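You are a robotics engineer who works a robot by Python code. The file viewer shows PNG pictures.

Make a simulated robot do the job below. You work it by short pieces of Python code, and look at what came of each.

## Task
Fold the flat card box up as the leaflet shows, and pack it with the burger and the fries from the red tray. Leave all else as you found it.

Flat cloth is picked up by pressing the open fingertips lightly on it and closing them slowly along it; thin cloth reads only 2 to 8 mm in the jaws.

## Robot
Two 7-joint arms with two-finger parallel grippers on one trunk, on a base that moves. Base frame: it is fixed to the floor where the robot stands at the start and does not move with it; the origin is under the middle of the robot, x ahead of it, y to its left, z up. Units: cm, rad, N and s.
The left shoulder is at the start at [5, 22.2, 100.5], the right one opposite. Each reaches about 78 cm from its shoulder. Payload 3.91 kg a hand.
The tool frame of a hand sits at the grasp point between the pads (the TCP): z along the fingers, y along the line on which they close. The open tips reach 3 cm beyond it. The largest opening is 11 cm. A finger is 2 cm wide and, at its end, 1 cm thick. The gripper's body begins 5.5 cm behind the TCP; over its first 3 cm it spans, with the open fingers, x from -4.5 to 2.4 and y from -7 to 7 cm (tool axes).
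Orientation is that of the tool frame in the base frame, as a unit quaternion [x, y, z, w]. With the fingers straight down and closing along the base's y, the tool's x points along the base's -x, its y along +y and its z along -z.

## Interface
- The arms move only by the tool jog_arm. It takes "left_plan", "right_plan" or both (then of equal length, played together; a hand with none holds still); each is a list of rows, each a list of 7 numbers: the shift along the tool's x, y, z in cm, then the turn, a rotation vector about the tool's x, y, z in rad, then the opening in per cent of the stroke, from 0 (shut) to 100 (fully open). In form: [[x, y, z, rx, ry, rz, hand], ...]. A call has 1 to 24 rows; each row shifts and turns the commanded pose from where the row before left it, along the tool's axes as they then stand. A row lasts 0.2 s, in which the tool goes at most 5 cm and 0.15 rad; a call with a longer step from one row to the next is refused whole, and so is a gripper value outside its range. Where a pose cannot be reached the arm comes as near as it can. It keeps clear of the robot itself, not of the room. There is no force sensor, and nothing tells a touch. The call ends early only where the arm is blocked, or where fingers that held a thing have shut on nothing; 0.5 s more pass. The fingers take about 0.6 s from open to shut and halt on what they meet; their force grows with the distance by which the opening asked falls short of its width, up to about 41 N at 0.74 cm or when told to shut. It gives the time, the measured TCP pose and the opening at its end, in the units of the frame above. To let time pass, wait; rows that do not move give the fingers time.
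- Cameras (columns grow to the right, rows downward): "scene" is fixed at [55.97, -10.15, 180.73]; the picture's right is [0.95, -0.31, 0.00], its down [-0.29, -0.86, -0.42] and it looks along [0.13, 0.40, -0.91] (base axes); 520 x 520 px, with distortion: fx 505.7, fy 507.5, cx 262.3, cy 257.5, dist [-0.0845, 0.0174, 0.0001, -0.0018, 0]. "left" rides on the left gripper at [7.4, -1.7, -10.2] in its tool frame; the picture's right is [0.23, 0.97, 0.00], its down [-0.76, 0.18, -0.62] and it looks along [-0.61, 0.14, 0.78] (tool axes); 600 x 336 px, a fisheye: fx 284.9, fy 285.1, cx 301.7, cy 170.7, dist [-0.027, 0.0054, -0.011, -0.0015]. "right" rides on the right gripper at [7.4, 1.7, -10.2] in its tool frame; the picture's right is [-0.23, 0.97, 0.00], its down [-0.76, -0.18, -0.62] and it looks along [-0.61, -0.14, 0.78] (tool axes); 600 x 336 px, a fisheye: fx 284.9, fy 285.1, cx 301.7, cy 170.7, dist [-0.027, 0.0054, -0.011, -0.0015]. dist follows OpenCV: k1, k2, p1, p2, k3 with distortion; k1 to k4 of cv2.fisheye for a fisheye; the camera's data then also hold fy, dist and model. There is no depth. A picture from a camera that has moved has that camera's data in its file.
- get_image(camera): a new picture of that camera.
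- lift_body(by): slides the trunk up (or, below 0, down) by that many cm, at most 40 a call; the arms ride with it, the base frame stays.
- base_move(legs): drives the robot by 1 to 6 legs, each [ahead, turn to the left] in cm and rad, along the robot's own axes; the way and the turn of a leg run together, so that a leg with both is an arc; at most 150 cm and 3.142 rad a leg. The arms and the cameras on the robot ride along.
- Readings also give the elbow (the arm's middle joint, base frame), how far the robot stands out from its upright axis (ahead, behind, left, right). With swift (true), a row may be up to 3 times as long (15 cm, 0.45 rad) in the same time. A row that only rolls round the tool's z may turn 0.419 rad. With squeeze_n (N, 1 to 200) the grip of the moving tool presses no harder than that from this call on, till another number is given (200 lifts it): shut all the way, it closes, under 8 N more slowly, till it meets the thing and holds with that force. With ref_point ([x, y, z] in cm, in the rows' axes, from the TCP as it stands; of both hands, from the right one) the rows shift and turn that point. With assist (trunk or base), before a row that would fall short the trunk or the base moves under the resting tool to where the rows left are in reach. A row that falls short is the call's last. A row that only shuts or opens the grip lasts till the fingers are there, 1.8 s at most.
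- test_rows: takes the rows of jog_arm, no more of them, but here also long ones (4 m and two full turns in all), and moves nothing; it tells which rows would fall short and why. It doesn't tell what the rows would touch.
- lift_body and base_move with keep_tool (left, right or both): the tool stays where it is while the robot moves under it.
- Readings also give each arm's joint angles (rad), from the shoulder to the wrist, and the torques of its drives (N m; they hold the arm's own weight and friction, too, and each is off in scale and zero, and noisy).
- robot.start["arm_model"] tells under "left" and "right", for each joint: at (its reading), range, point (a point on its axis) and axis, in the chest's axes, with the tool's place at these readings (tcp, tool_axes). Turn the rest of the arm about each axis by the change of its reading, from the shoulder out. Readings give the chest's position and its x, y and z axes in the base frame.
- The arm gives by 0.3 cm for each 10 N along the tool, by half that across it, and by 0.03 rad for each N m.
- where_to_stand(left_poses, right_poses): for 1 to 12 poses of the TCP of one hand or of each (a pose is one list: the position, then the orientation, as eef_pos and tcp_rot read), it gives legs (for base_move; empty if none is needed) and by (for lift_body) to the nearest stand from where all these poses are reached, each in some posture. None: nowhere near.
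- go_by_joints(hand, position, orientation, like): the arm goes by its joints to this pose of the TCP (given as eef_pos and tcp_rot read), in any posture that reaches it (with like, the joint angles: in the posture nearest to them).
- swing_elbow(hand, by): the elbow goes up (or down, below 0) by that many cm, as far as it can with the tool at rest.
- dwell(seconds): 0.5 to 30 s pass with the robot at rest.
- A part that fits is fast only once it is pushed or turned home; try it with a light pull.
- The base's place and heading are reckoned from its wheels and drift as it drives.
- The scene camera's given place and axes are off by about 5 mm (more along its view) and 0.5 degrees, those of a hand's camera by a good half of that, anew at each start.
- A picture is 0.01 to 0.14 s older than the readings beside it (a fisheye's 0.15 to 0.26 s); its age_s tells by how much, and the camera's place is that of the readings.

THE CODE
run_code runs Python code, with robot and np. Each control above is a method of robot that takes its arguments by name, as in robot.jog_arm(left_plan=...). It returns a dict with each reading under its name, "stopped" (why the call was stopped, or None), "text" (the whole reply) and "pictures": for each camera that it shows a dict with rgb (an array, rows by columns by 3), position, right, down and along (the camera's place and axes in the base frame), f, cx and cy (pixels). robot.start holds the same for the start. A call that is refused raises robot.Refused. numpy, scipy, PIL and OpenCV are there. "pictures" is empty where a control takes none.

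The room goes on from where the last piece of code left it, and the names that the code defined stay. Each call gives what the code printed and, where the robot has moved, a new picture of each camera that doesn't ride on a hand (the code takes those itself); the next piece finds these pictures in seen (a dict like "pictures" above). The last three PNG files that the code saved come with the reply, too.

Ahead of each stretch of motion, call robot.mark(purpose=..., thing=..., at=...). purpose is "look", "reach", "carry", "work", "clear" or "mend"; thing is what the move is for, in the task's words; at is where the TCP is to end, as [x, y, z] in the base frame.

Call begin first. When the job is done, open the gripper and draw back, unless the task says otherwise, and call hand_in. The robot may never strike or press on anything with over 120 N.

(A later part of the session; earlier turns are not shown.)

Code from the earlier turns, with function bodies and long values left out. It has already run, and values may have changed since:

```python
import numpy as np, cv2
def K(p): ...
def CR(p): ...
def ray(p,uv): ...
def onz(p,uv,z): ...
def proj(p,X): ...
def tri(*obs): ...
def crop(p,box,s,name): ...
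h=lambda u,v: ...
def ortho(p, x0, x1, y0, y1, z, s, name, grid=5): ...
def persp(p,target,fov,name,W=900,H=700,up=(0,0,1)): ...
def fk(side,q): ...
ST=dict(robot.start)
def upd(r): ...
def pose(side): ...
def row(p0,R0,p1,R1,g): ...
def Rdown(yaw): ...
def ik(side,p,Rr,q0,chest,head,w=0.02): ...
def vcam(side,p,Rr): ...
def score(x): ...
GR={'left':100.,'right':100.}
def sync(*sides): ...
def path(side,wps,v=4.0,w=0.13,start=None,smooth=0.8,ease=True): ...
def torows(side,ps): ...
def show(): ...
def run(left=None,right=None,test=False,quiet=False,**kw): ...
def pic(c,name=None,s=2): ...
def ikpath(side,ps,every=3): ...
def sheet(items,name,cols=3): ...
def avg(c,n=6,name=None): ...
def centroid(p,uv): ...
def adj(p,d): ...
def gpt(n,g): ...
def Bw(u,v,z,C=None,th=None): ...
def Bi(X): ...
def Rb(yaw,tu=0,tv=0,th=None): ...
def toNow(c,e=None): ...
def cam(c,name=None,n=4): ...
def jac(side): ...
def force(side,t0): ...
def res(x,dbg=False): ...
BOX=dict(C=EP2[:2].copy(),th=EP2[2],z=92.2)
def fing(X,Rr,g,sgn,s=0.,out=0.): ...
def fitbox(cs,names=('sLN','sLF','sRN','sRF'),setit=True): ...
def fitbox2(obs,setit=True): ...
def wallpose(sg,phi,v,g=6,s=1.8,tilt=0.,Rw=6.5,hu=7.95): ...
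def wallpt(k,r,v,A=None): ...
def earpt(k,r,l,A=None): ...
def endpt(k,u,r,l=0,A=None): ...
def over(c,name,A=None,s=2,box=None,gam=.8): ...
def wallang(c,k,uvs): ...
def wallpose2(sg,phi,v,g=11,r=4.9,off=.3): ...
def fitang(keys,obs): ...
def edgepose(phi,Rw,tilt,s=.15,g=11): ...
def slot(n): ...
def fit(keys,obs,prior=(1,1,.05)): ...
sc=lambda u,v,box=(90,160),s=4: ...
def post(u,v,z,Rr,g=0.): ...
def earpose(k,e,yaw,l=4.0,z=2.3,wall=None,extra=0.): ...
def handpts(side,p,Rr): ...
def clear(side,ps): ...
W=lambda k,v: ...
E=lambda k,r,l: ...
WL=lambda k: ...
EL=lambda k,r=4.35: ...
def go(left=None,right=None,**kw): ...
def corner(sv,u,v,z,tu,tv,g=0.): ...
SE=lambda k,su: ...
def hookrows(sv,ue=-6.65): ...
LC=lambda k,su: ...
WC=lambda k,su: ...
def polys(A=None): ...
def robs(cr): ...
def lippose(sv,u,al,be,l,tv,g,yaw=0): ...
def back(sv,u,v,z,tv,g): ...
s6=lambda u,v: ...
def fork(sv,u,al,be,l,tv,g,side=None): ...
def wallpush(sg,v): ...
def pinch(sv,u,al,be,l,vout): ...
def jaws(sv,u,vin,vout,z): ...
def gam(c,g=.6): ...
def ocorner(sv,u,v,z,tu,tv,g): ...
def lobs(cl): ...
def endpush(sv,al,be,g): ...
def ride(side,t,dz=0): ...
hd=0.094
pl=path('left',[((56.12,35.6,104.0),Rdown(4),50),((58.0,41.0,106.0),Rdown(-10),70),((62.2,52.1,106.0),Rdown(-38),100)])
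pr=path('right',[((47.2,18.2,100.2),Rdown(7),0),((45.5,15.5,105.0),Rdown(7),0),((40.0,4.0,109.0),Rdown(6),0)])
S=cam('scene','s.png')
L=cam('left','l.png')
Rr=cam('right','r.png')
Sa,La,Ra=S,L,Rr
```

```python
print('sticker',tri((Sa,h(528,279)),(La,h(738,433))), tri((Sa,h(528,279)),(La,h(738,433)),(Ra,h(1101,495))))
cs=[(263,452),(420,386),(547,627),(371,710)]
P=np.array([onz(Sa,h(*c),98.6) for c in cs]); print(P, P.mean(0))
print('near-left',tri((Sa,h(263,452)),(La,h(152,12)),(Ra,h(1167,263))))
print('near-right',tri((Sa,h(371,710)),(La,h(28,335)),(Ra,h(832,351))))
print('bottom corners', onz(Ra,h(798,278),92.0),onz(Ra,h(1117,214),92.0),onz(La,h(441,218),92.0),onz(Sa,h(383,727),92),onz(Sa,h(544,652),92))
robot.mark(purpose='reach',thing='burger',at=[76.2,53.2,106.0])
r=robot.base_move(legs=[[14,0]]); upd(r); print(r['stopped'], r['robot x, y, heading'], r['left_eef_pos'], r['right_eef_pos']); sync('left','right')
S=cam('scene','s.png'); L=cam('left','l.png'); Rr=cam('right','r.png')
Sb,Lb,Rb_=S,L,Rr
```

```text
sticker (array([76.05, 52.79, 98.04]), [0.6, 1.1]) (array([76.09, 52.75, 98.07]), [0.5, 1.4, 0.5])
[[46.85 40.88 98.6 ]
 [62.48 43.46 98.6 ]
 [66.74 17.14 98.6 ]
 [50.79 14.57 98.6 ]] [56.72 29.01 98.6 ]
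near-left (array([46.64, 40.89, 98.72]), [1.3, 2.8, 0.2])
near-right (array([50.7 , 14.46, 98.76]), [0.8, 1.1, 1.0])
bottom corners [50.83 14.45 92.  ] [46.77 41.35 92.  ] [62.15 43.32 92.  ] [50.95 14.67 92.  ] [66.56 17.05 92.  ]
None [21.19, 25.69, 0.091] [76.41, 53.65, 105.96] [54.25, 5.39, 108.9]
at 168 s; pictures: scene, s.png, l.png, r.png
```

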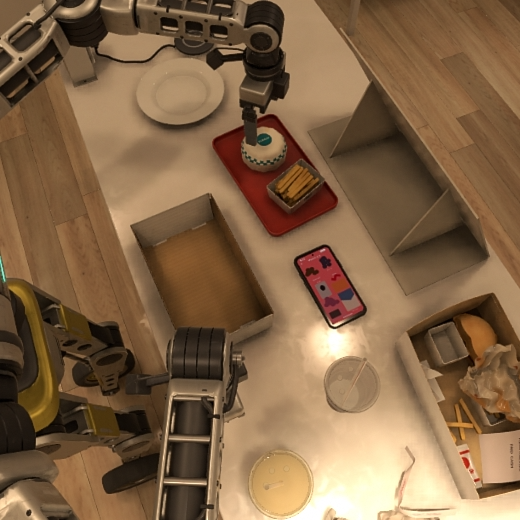

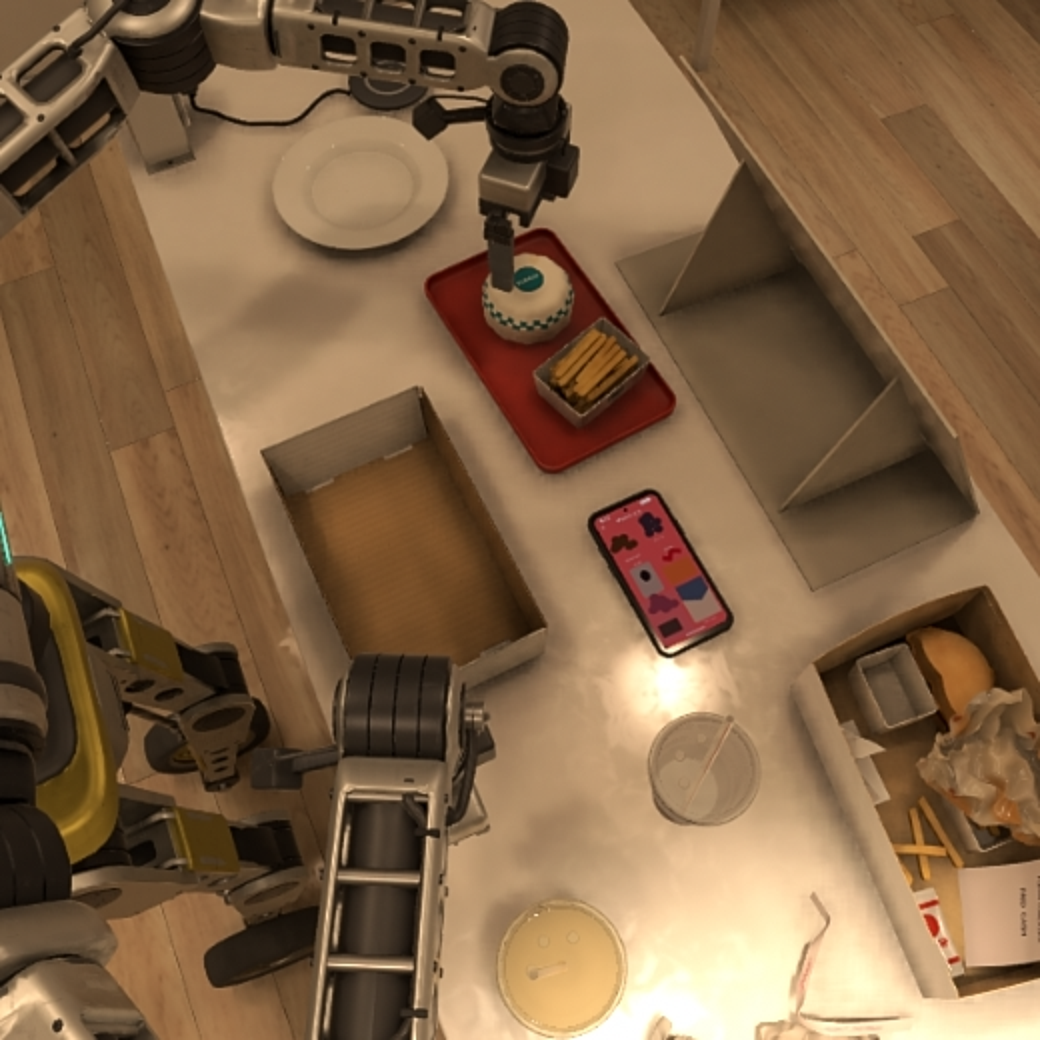

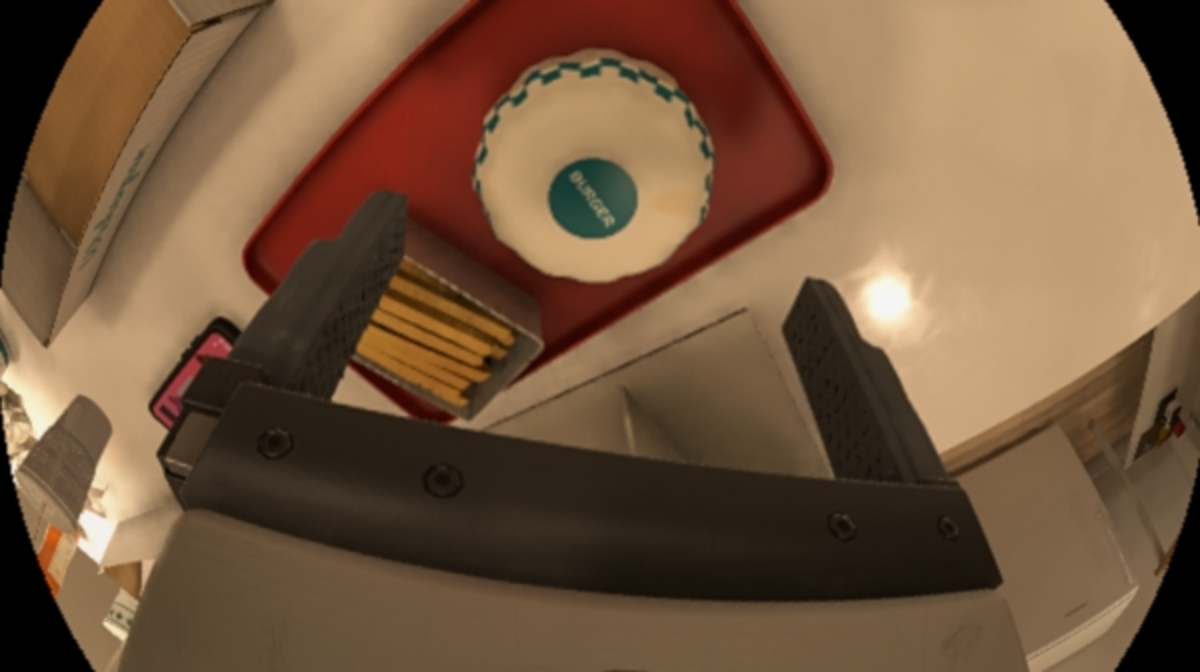

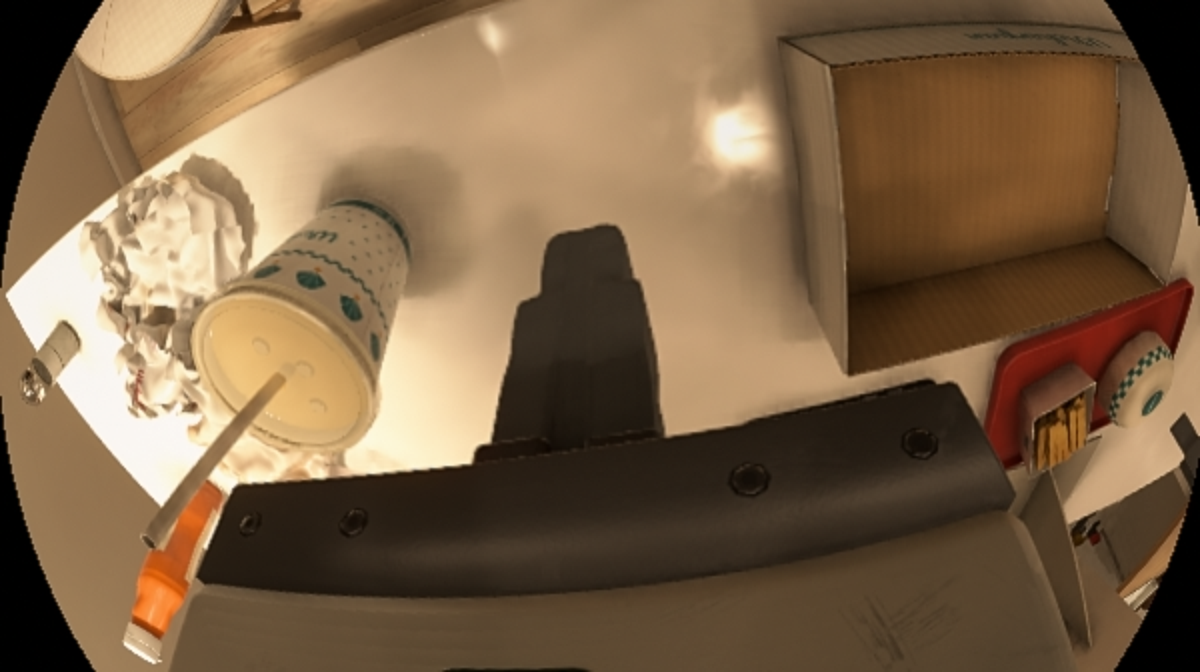

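```python
print('sticker',onz(Lb,h(593,198),98.0), tri((Sb,h(528,279)),(Lb,h(593,198))), tri((Lb,h(593,198)),(Rb_,h(1152,402))))
for z in (95,96):
    print(z,[onz(Lb,h(*c),z).round(2) for c in [(474,175),(715,160)]])
print('box corners',onz(Lb,h(48,344),92),onz(Lb,h(190,26),98.7),onz(Rb_,h(778,38),92),onz(Rb_,h(831,67),98.7),onz(Rb_,h(847,373),98.7))
print('carton',tri((Sb,h(602,318)),(Lb,h(543,343))),tri((Sb,h(651,360)),(Lb,h(469,419))))
ortho(Lb,66,88,38,64,96.0,36,'o1.png',grid=2)
ortho(Sb,66,88,38,64,96.0,36,'o2.png',grid=2)
ortho(Lb,66,88,38,64,92.4,36,'o3.png',grid=2)
print(pose('left')[1].as_matrix())
```

```text
sticker [76.57 53.   98.  ] (array([76.34, 52.99, 98.03]), [1.0, 2.9]) (array([76.76, 52.9 , 97.69]), [1.0, 0.4])
95 [array([74.66, 48.54, 95.  ]), array([78.19, 57.5 , 95.  ])]
96 [array([74.41, 48.92, 96.  ]), array([77.78, 57.46, 96.  ])]
box corners [65.87  3.6  92.  ] [62.79 43.63 98.7 ] [51.09 14.32 92.  ] [51.13 14.46 98.7 ] [66.65 16.8  98.7 ]
carton (array([82.45, 47.51, 96.18]), [0.8, 1.9]) (array([85.44, 41.4 , 95.95]), [0.5, 0.9])
[[-0.79  0.62 -0.  ]
 [ 0.62  0.79 -0.  ]
 [ 0.   -0.   -1.  ]]
at 168 s; pictures: o1.png, o2.png, o3.png
```

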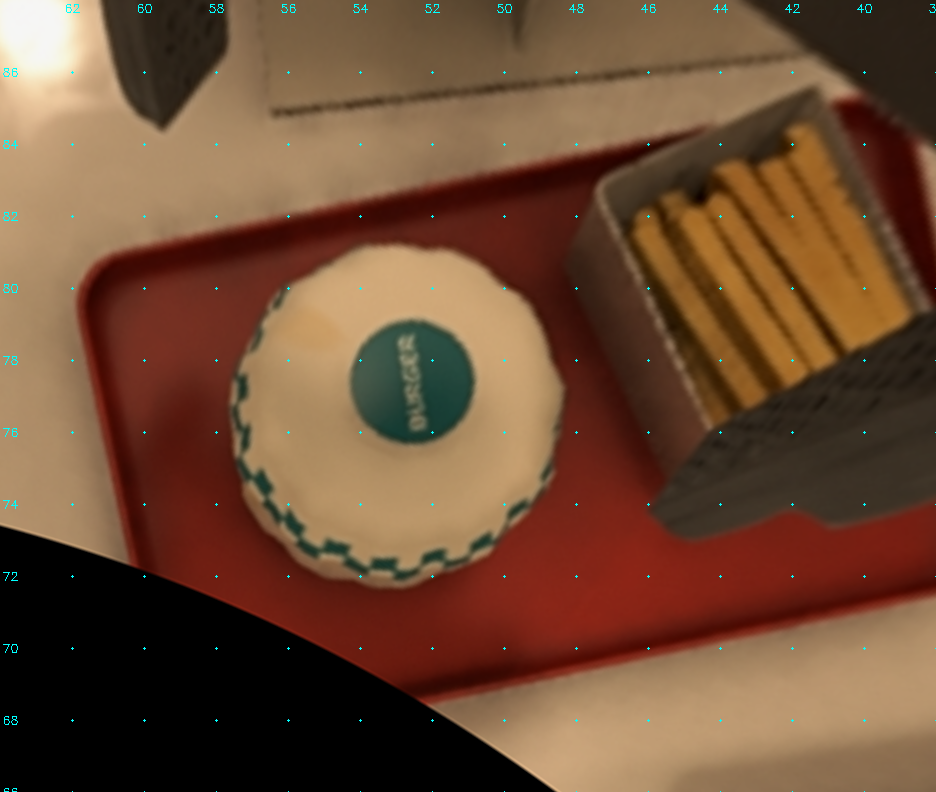

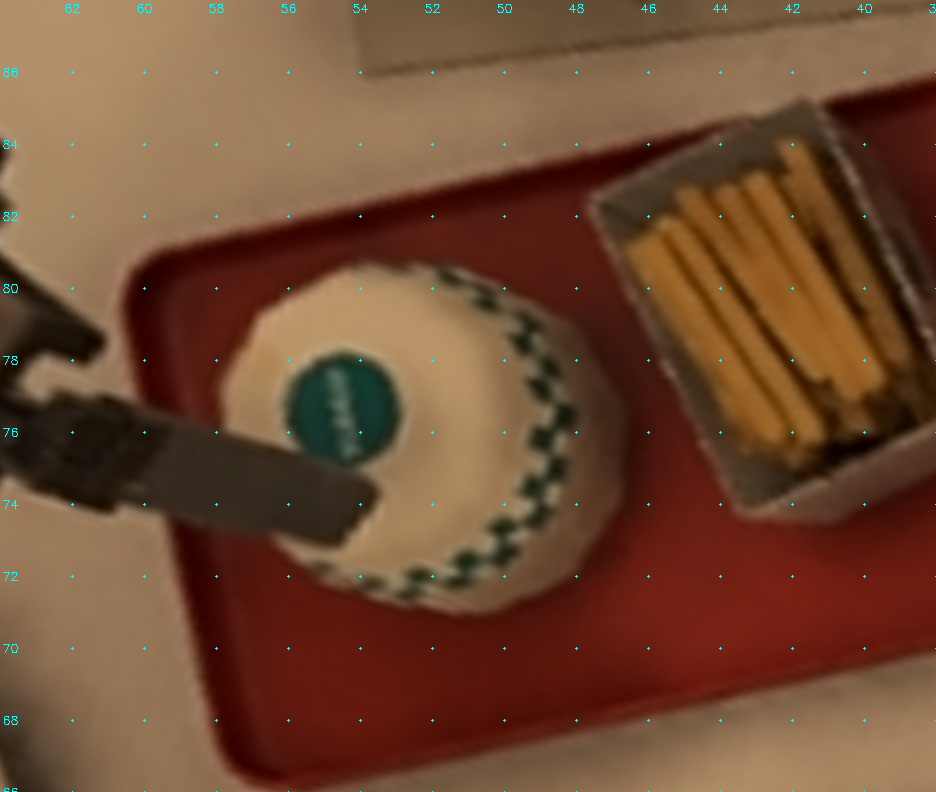

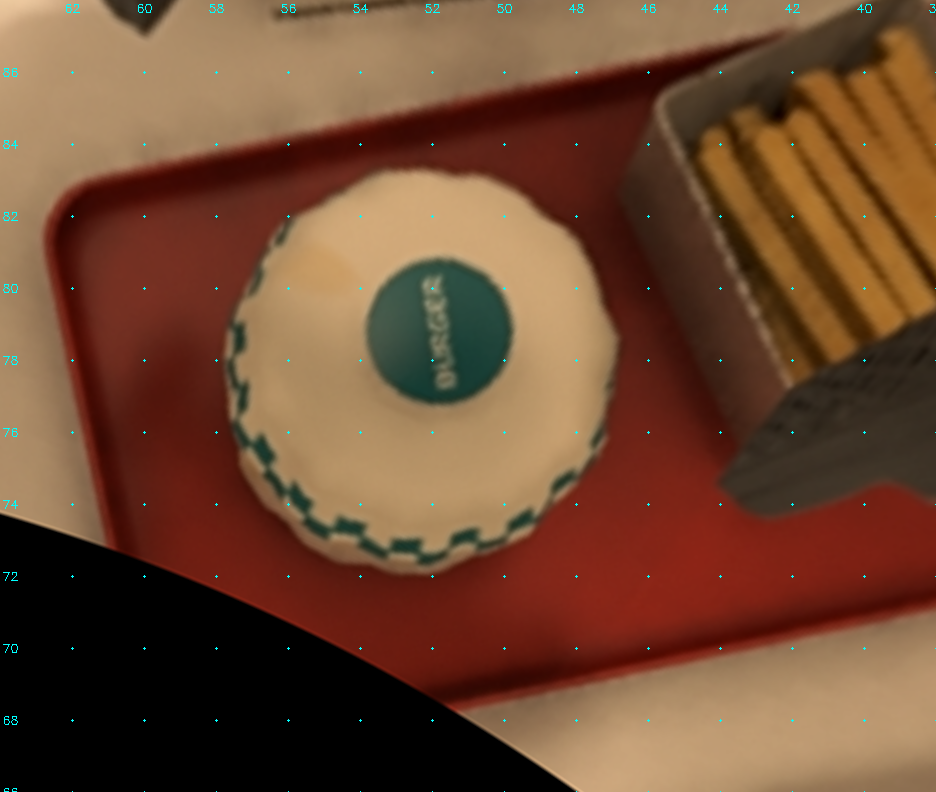

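```python
BOX['C']=np.array([57.0,28.95]); BOX['th']=0.157
PB=np.array([76.55,53.0,96.2])
robot.mark(purpose='reach',thing='burger',at=PB.tolist())
r=go(left=path('left',[((76.55,53.0,102.0),Rdown(-38),100),(PB,Rdown(-38),100)],v=2.5))
tau0=np.array(ST['left_joint torques'])
S=cam('scene'); L=cam('left','l.png'); Rr=cam('right')
crop(S,(200,80,350,240),6,'c1.png')
```

```text
left [76.57 53.07 96.16] err [ 0.02  0.07 -0.04] rot err [0.003, 0.003, 0.001] gap 10.96 q [ 1.58  0.46 -1.91  1.    1.77 -1.31 -0.25] tau [10.84  0.25  3.61 -0.71  0.03  0.05 -0.01]
right [ 54.26   5.39 108.92] err [0.01 0.   0.02] rot err [0.0, 0.0, 0.0] gap 0.0 q [ 2.11  1.16 -1.95  2.34  1.8  -1.51  1.13] tau [ 7.33 -4.34  3.58 -0.83  0.04  0.01  0.06]
t 170.1 chest [21.3, 25.81, 122.83] base [21.24, 25.69, 0.091]
at 170 s; pictures: scene, l.png, c1.png
```

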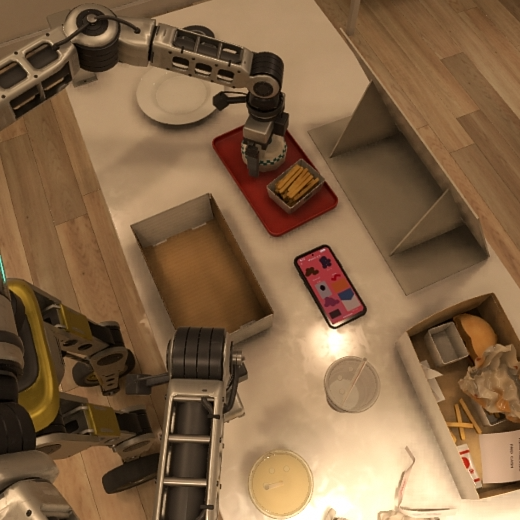

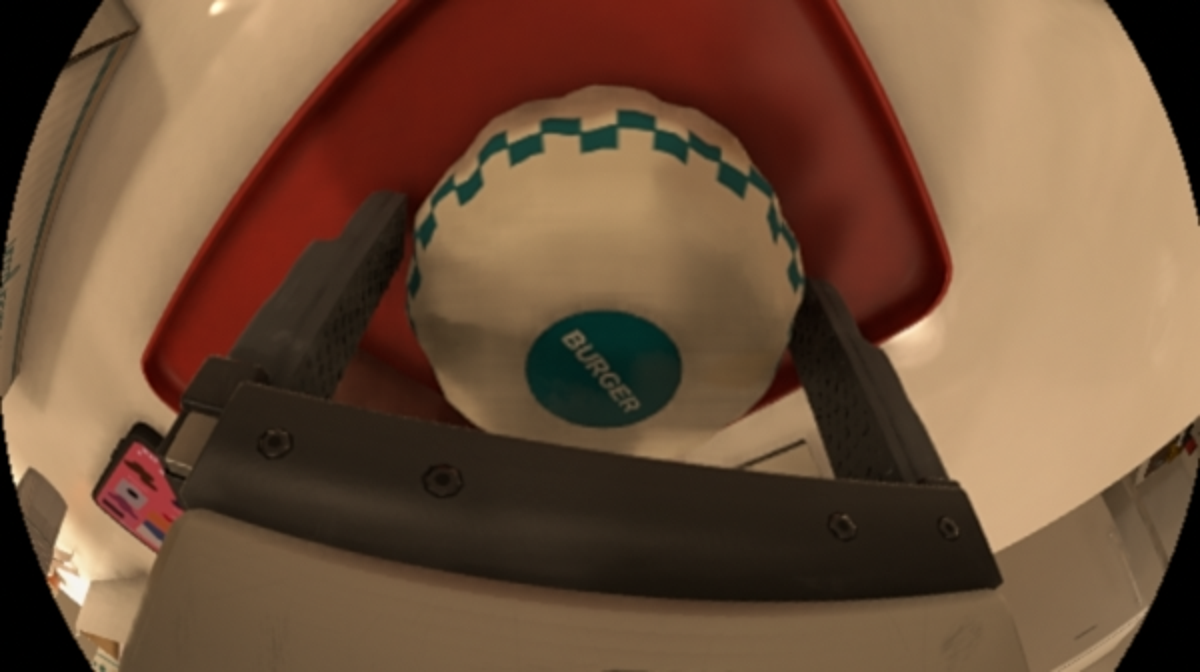

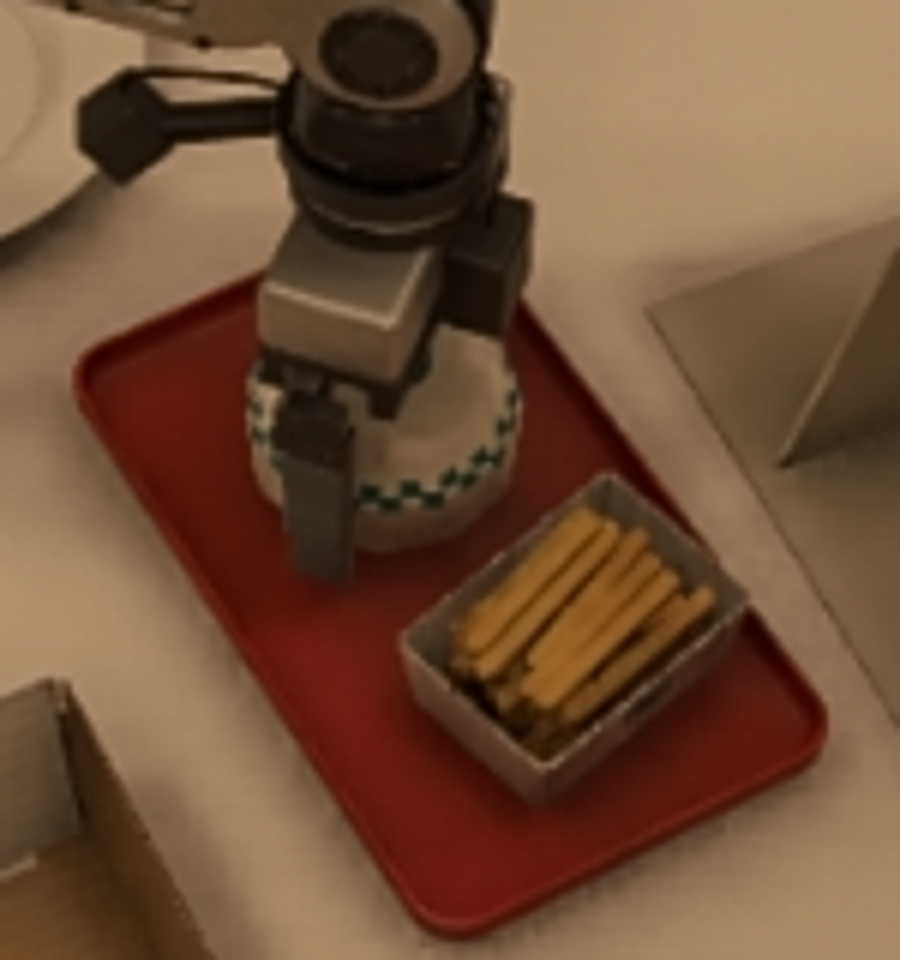

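```python
r=run(left=[(PB,Rdown(-38),0)],squeeze_n=7)
print(r['text'][:600])
L=cam('left','l.png')
```

```text
left [76.58 53.06 96.18] err [ 0.03  0.06 -0.02] rot err [0.001, 0.004, 0.001] gap 9.24 q [ 1.58  0.46 -1.91  1.    1.77 -1.31 -0.25] tau [10.53  0.03  3.63 -1.12  0.06 -0.01 -0.02]
right [ 54.26   5.39 108.92] err [0.01 0.   0.02] rot err [0.0, 0.0, 0.0] gap 0.0 q [ 2.11  1.16 -1.95  2.34  1.8  -1.51  1.13] tau [ 7.46 -4.23  3.64 -0.83  0.03  0.    0.06]
t 172.2 chest [21.3, 25.8, 122.83] base [21.24, 25.69, 0.091]
time_s: 172.2
left_eef_pos: [76.58, 53.06, 96.18]
left_tcp_rot: [0.326, 0.945, 0.0, -0.002]
left_finger_gap: 9.24
left_joint angles: [1.585, 0.464, -1.908, 1.002, 1.766, -1.306, -0.248]
left_joint torques: [10.53, 0.03, 3.63, -1.12, 0.06, -0.01, -0.02]
left_elbow: [50.34, 62.42, 122.79]
right_eef_pos: [54.26, 5.39, 108.92]
right_tcp_rot: [-0.052, 0.999, 0.0, 0.001]
right_finger_gap: 0.0
right_joint angles: [2.114, 1.155, -1.953, 2.34, 1.805, -1.511, 1.126]
right_joint torques: [7.46, -4.23, 3.64, -0.83, 0.03, 0.0, 0.06]
right_elbow: [42.71, -21.07, 129.51]
left joints allow a turn about the to
at 172 s; pictures: scene, l.png
```

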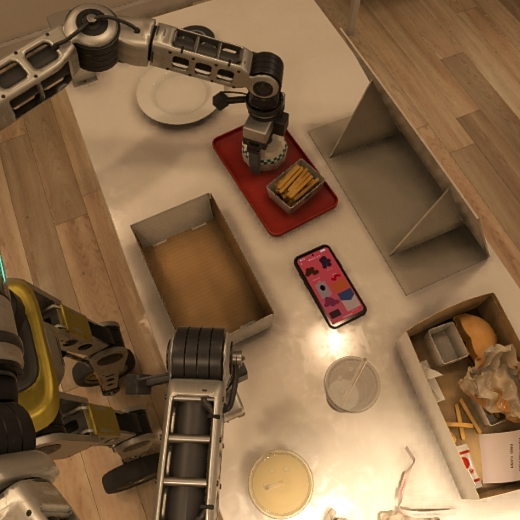

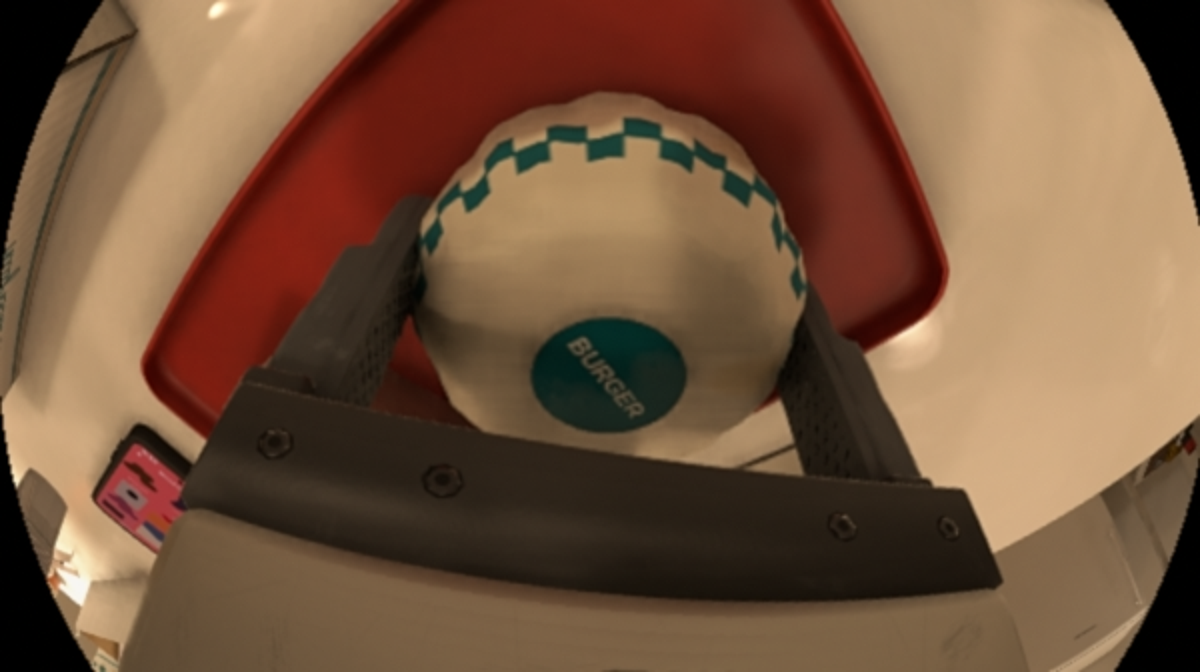

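```python
PP=Bw(0,5.7,0); PP[2]=95.95
print(PP)
robot.mark(purpose='carry',thing='burger',at=PP.round(1).tolist())
r=go(left=path('left',[((76.3,53.0,100.0),Rdown(-38),0)],v=2.0),squeeze_n=7)
L=cam('left','l.png'); Rr=cam('right'); crop(Rr,(480,120,600,250),7,'c1.png')
```

```text
[56.11 34.58 95.95]
left [ 76.32  53.13 100.05] err [0.02 0.13 0.05] rot err [0.003, 0.003, 0.001] gap 9.24 q [ 1.65  0.5  -1.88  1.06  1.77 -1.38 -0.22] tau [11.24 -0.72  4.18 -1.11  0.11 -0.12 -0.03]
right [ 54.27   5.4  108.92] err [0.02 0.01 0.02] rot err [0.0, 0.0, 0.0] gap 0.0 q [ 2.11  1.16 -1.95  2.34  1.8  -1.51  1.13] tau [ 7.43 -4.2   3.63 -0.8   0.03  0.01  0.07]
t 173.5 chest [21.32, 25.82, 122.83] base [21.24, 25.7, 0.091]
at 173 s; pictures: scene, l.png, c1.png
```

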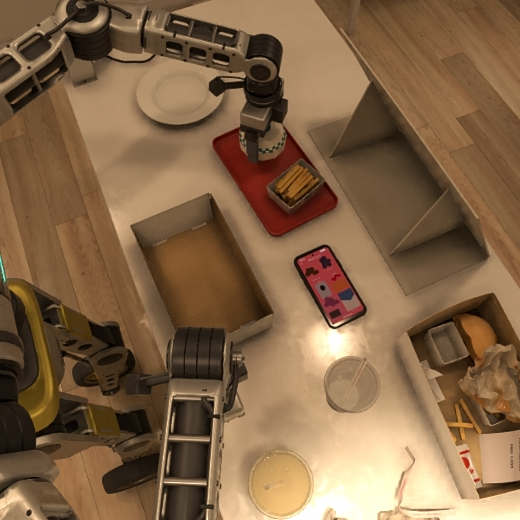

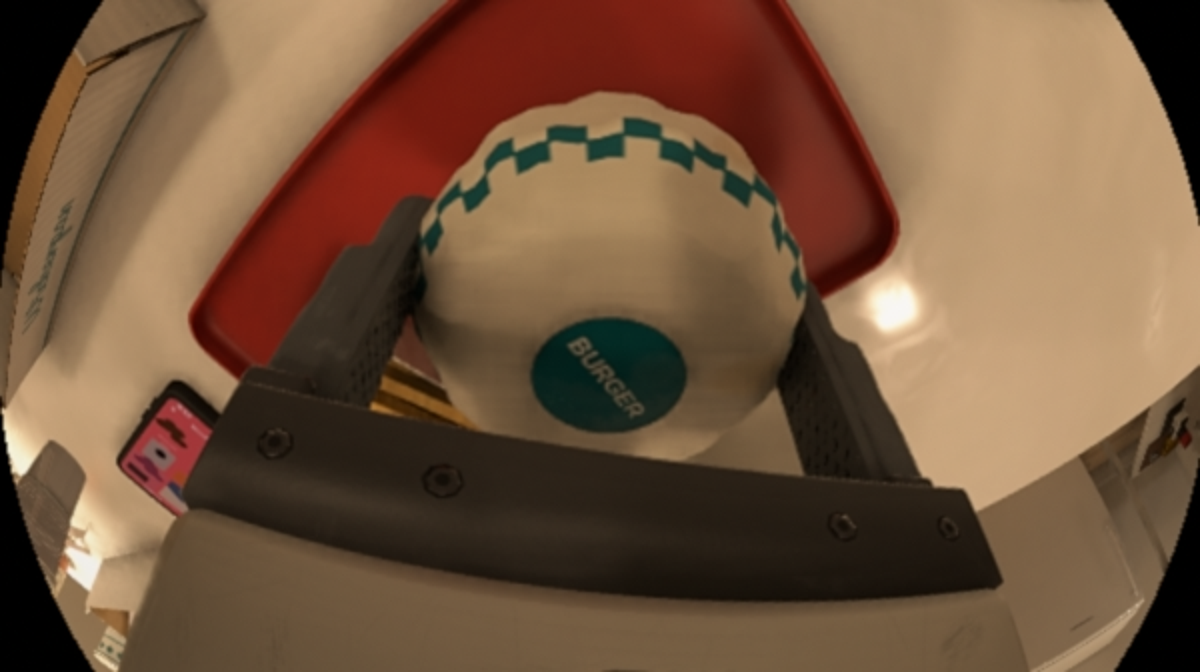

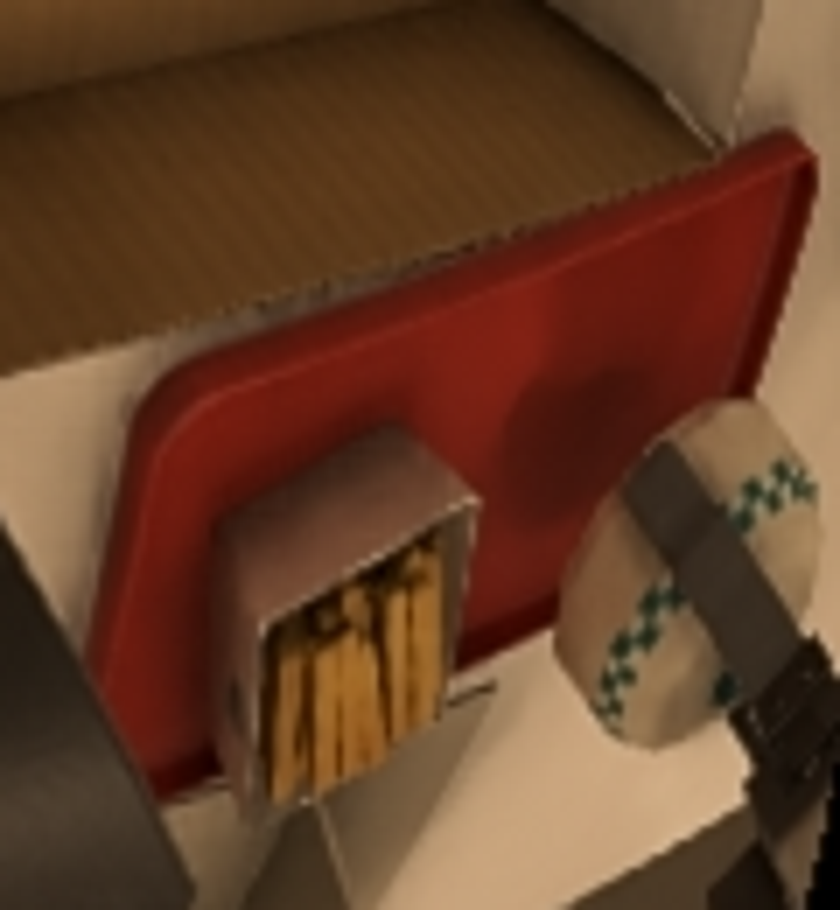

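```python
R0=Rdown(-38); R1=Rdown(-44)
ps=path('left',[((74.0,51.0,105.0),R0,0),((PP[0],PP[1]-.05,105.5),R1,0),((PP[0],PP[1]-.05,98.0),R1,0)],v=3.2)
ps+= [(np.array([PP[0],PP[1]-.05,z]),R1,0) for z in (97.0,96.35,95.95)]
for p,R,g in ps: print(np.round(Bi(p),1))
r=go(left=ps,squeeze_n=7)
S=cam('scene'); L=cam('left','l.png'); Rr=cam('right'); crop(Rr,(370,0,600,210),4,'c1.png')
```

```text
[22.3 20.4  8.8]
[21.1 19.7 11. ]
[19.3 18.5 12.5]
[17.  16.9 12.9]
[14.4 15.3 12.9]
[11.9 13.6 13. ]
[ 9.4 11.9 13.1]
[ 6.9 10.3 13.1]
[ 4.4  8.6 13.2]
[ 1.9  6.9 13.2]
[ 0.3  5.9 12.2]
[-0.   5.7  9.6]
[-0.   5.7  6.9]
[-0.   5.7  5.8]
[-0.   5.7  4.8]
[-0.   5.7  4.1]
[-0.   5.7  3.7]
left [56.06 34.75 95.93] err [-0.05  0.22 -0.02] rot err [0.003, 0.003, 0.003] gap 9.24 q [ 1.7   0.4  -1.98  1.97  1.54 -1.19  0.69] tau [ 8.15 -0.37  4.3   0.03  0.1  -0.08 -0.02]
right [ 54.27   5.39 108.91] err [0.02 0.   0.01] rot err [0.0, 0.0, 0.0] gap 0.0 q [ 2.11  1.16 -1.96  2.34  1.8  -1.51  1.13] tau [ 7.41 -3.77  3.65 -0.81  0.05 -0.01  0.07]
t 177.2 chest [21.13, 25.79, 122.95] base [21.24, 25.69, 0.091]
at 177 s; pictures: scene, l.png, c1.png
```

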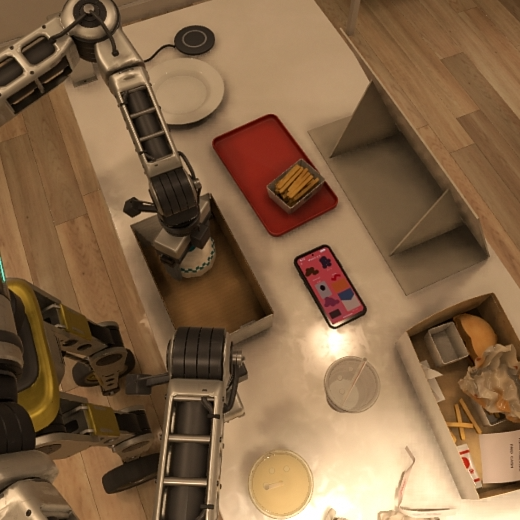

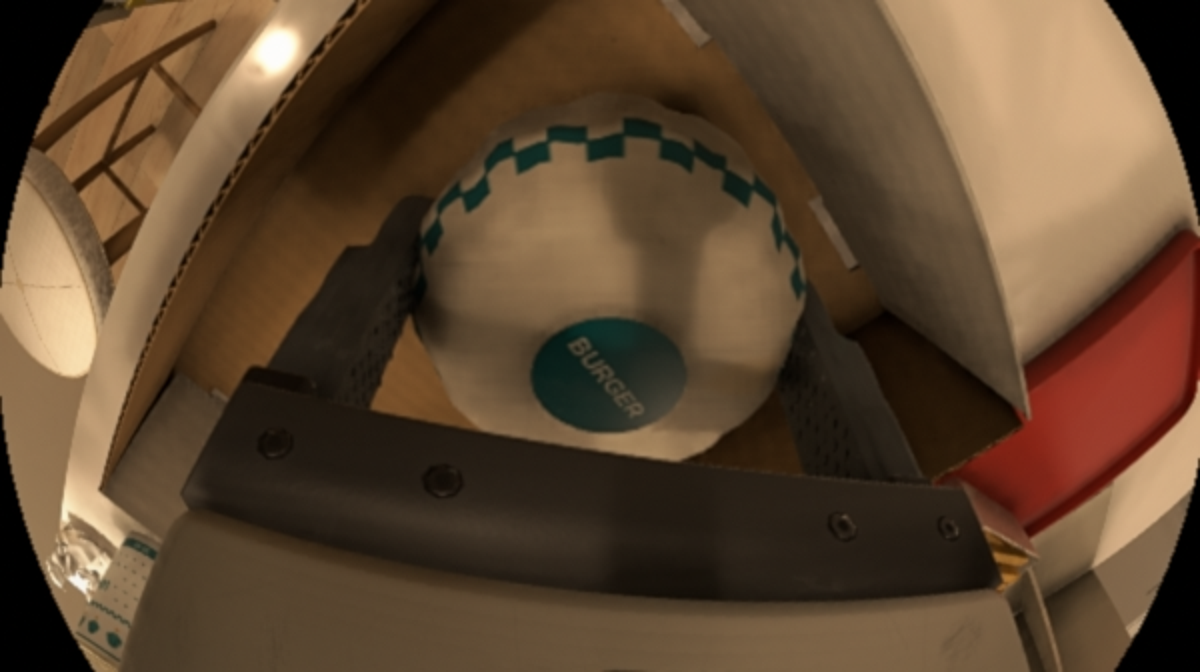

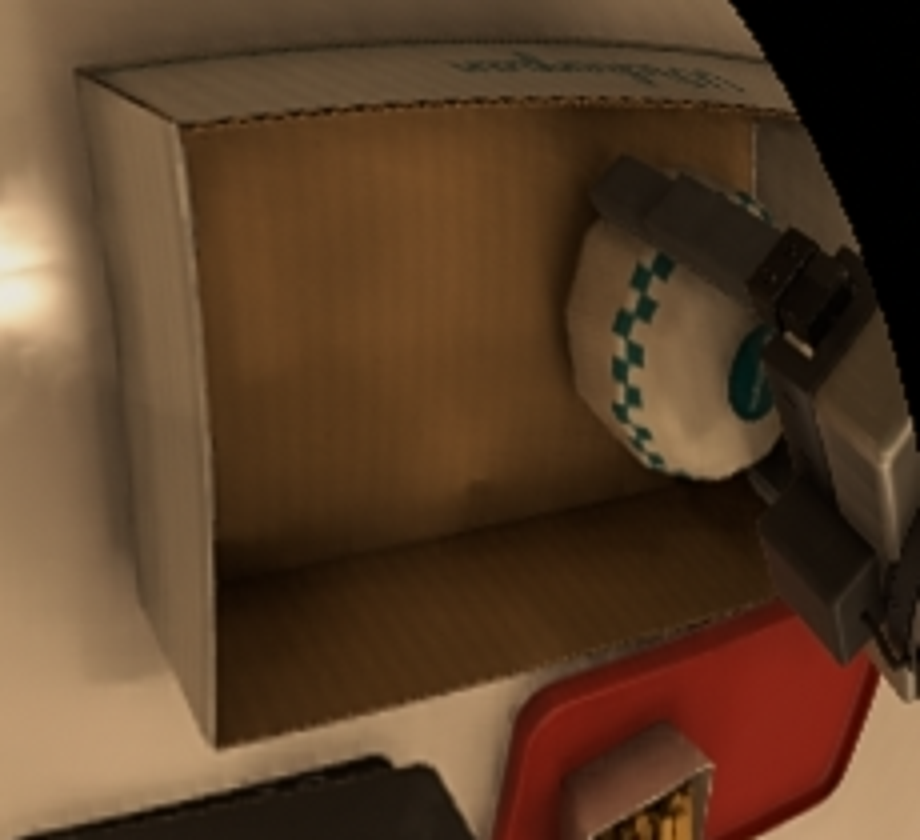

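```python
p0=np.array([PP[0],PP[1]-.05,95.9])
robot.mark(purpose='clear',thing='burger',at=[56.1,34.5,104.0])
r=run(left=[(np.array([PP[0],PP[1]-.05,95.95]),R1,98)])
L=cam('left','l0.png')
robot.mark(purpose='reach',thing='fries',at=[79.8,42.4,103.0])
ps=path('left',[((p0[0],p0[1],103.6),R1,98),((59.5,35.7,105.3),Rdown(-34),98),((78.5,42.0,105.0),Rdown(24),90),((79.8,42.4,102.5),Rdown(26.5),88)],v=3.8,w=.14)
for p,R,g in ps: print(np.round(Bi(p),1),round(g))
r=go(left=ps)
S=cam('scene'); L=cam('left','l.png'); Rr=cam('right'); crop(Rr,(370,0,600,260),4,'c1.png')
Sc,Lc,Rc=S,L,Rr
```

```text
left [56.07 34.75 95.93] err [-0.04  0.22 -0.02] rot err [0.004, 0.0, 0.003] gap 10.71 q [ 1.7   0.4  -1.98  1.97  1.54 -1.19  0.68] tau [ 7.69 -0.11  4.04  0.26  0.07  0.    0.01]
right [ 54.26   5.39 108.92] err [0.01 0.   0.02] rot err [0.0, 0.0, 0.0] gap 0.0 q [ 2.11  1.16 -1.96  2.34  1.8  -1.51  1.13] tau [ 7.43 -4.2   3.68 -0.83  0.05 -0.01  0.06]
t 177.8 chest [21.13, 25.79, 122.96] base [21.24, 25.7, 0.091]
[-0.   5.7  5.1] 98
[-0.   5.7  8.4] 98
[ 0.9  5.8 11.3] 98
[ 3.3  6.2 12.7] 98
[ 6.   6.7 13.1] 97
[ 8.6  7.1 13. ] 96
[11.3  7.6 13. ] 95
[14.   8.  12.9] 94
[16.6  8.4 12.9] 93
[19.3  8.9 12.9] 92
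[21.9  9.3 12.7] 91
[24.   9.6 11.5] 89
[24.6  9.7 10.3] 88
left [ 79.59  42.13 102.46] err [-0.21 -0.27 -0.04] rot err [0.003, 0.003, 0.003] gap 9.66 q [ 1.66  0.15 -1.88  0.75  1.85 -1.43  0.94] tau [10.89 -0.39  3.   -1.69 -0.01  0.06 -0.05]
right [ 54.25   5.38 108.92] err [ 0.   -0.01  0.02] rot err [0.0, 0.0, 0.0] gap 0.0 q [ 2.11  1.16 -1.95  2.34  1.8  -1.51  1.13] tau [ 7.29 -3.71  3.6  -0.83  0.04  0.02  0.06]
t 181.0 chest [21.26, 25.83, 122.75] base [21.24, 25.69, 0.091]
at 181 s; pictures: scene, l0.png, l.png, c1.png
```

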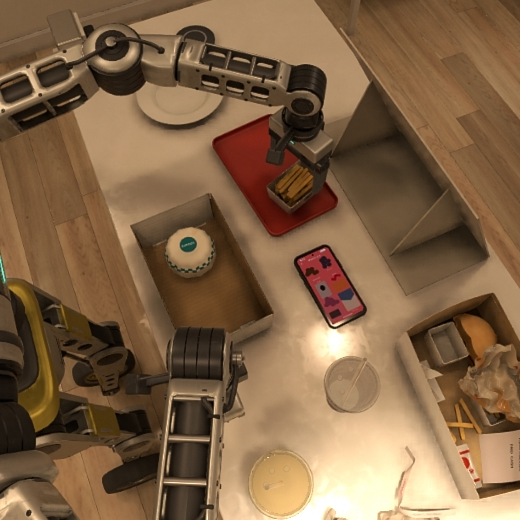

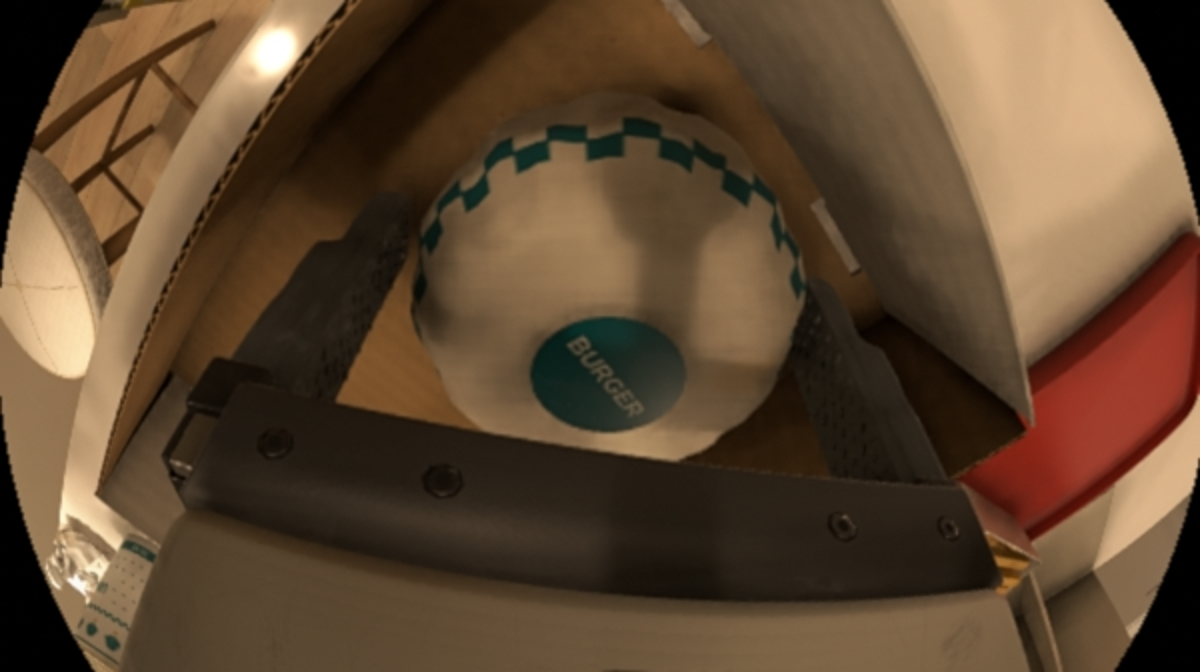

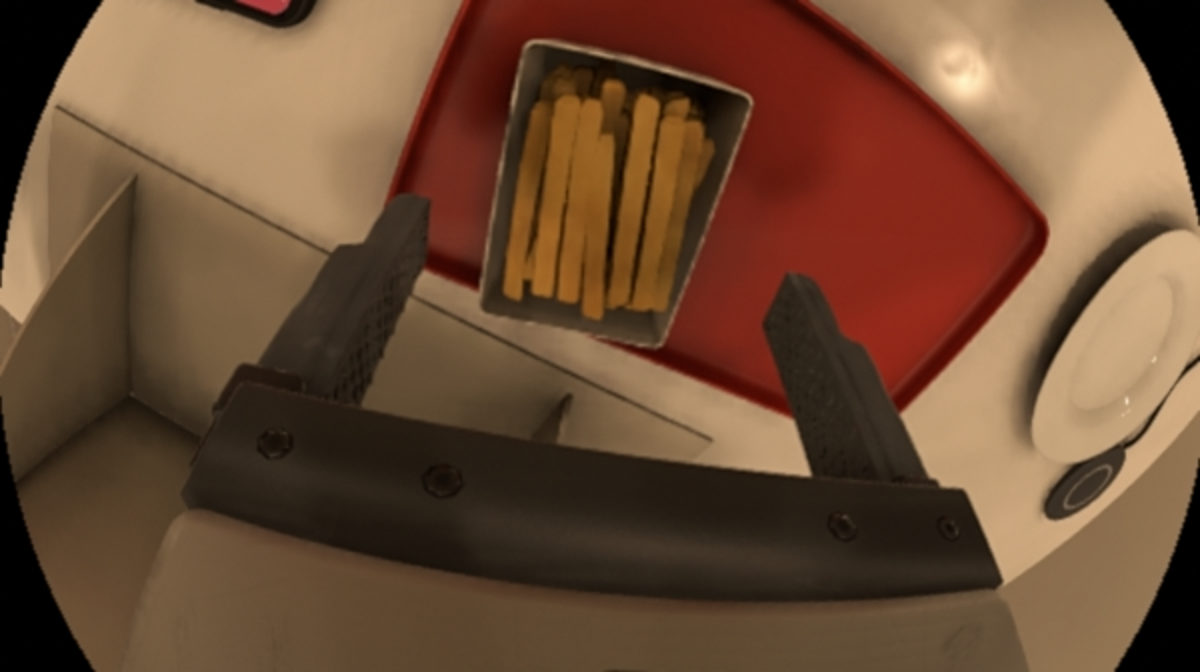

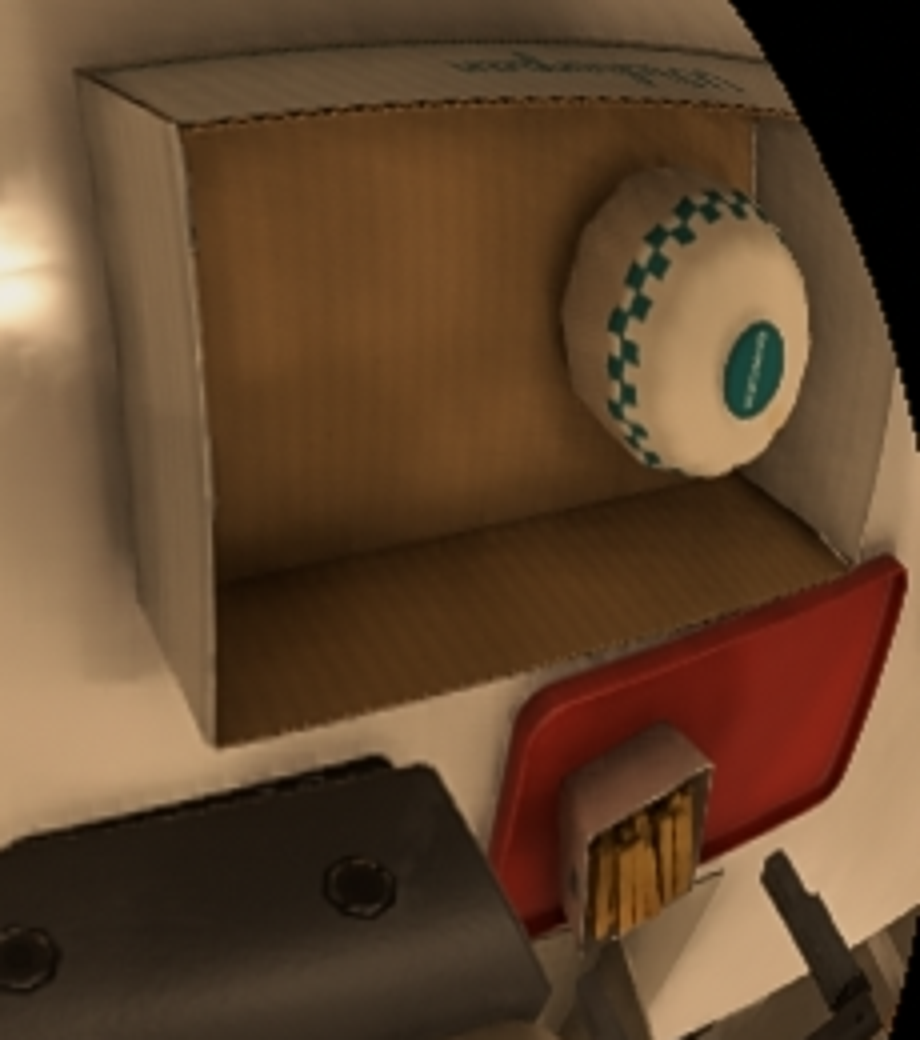

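```python
cs=[(524,39),(754,96),(663,349),(480,311)]
P=np.array([onz(Lc,h(*c),96.1) for c in cs]); print(P,P.mean(0))
d=(P[2]-P[1]+P[3]-P[0])/2; e=(P[1]-P[0]+P[2]-P[3])/2
print('len',np.linalg.norm(d),'yaw',np.degrees(np.arctan2(d[1],d[0])),'wid',np.linalg.norm(e),np.degrees(np.arctan2(e[1],e[0]))-90)
print(tri((Lc,h(663,349)),(Lb,h(543,343))), tri((Lc,h(754,96)),(Rc,(370+713/4-.5,766/4-.5))))
st=tri((Sc,(188,243.5)),(Rc,(370+754/4-.5,370/4-.5))); print('burger',st,Bi(st[0]))
ortho(Lc,70,90,30,52,93.5,40,'o1.png',grid=2)
```

```text
[[76.9  36.96 96.1 ]
 [73.89 43.18 96.1 ]
 [82.77 47.56 96.1 ]
 [85.66 41.26 96.1 ]] [79.81 42.24 96.1 ]
len 9.830604345411748 yaw 26.2110678451734 wid 6.921978055222938 25.21648888648997
(array([82.7 , 47.51, 96.16]), [0.5, 0.4]) (array([74.  , 43.04, 96.19]), [2.6, 0.8])
burger (array([56.18, 34.73, 97.42]), [1.1, 1.4]) [0.09 5.83 5.22]
at 181 s; pictures: o1.png
```

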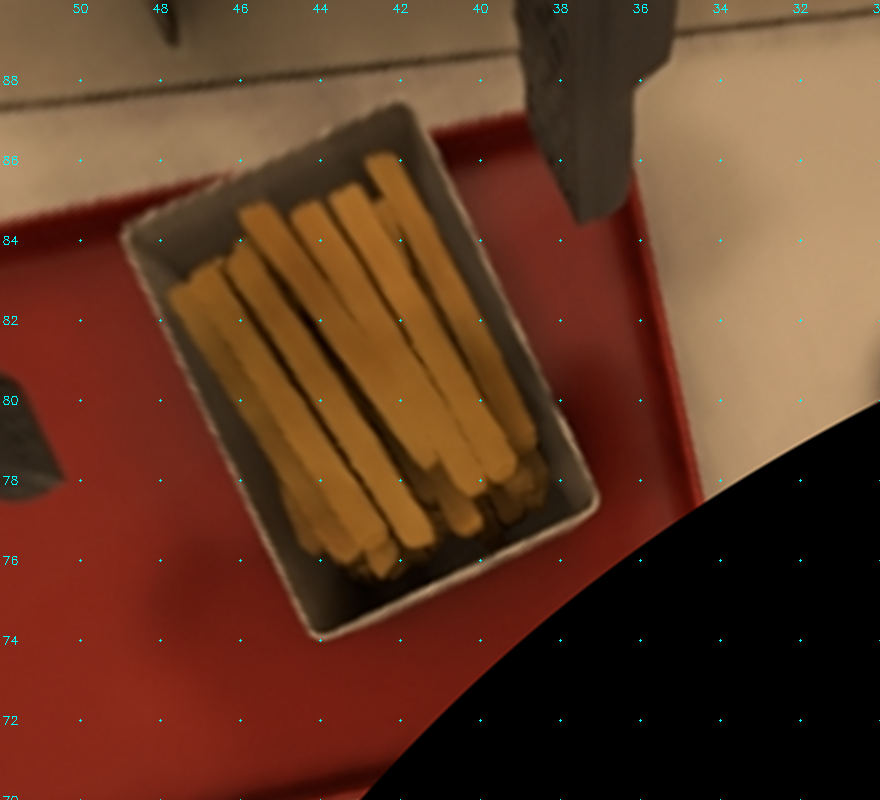

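```python
RF=Rdown(26); PF=np.array([79.9,42.4,96.0])
robot.mark(purpose='reach',thing='fries',at=PF.tolist())
r=go(left=path('left',[((79.9,42.4,100.0),RF,79),(PF,RF,79)],v=2.0))
L=cam('left','l.png'); Rr=cam('right'); crop(Rr,(480,140,600,270),7,'c1.png')
```

```text
left [79.86 42.38 96.01] err [-0.04 -0.02  0.01] rot err [0.004, 0.001, -0.002] gap 8.75 q [ 1.54  0.11 -1.92  0.67  1.84 -1.33  0.89] tau [11.05  0.58  2.68 -1.59 -0.02  0.1  -0.05]
right [ 54.26   5.38 108.92] err [ 0.01 -0.01  0.02] rot err [0.0, 0.0, 0.0] gap 0.0 q [ 2.11  1.16 -1.96  2.34  1.8  -1.51  1.13] tau [ 7.44 -4.26  3.59 -0.81  0.06  0.    0.06]
t 182.4 chest [21.27, 25.83, 122.8] base [21.24, 25.69, 0.091]
at 182 s; pictures: scene, l.png, c1.png
```

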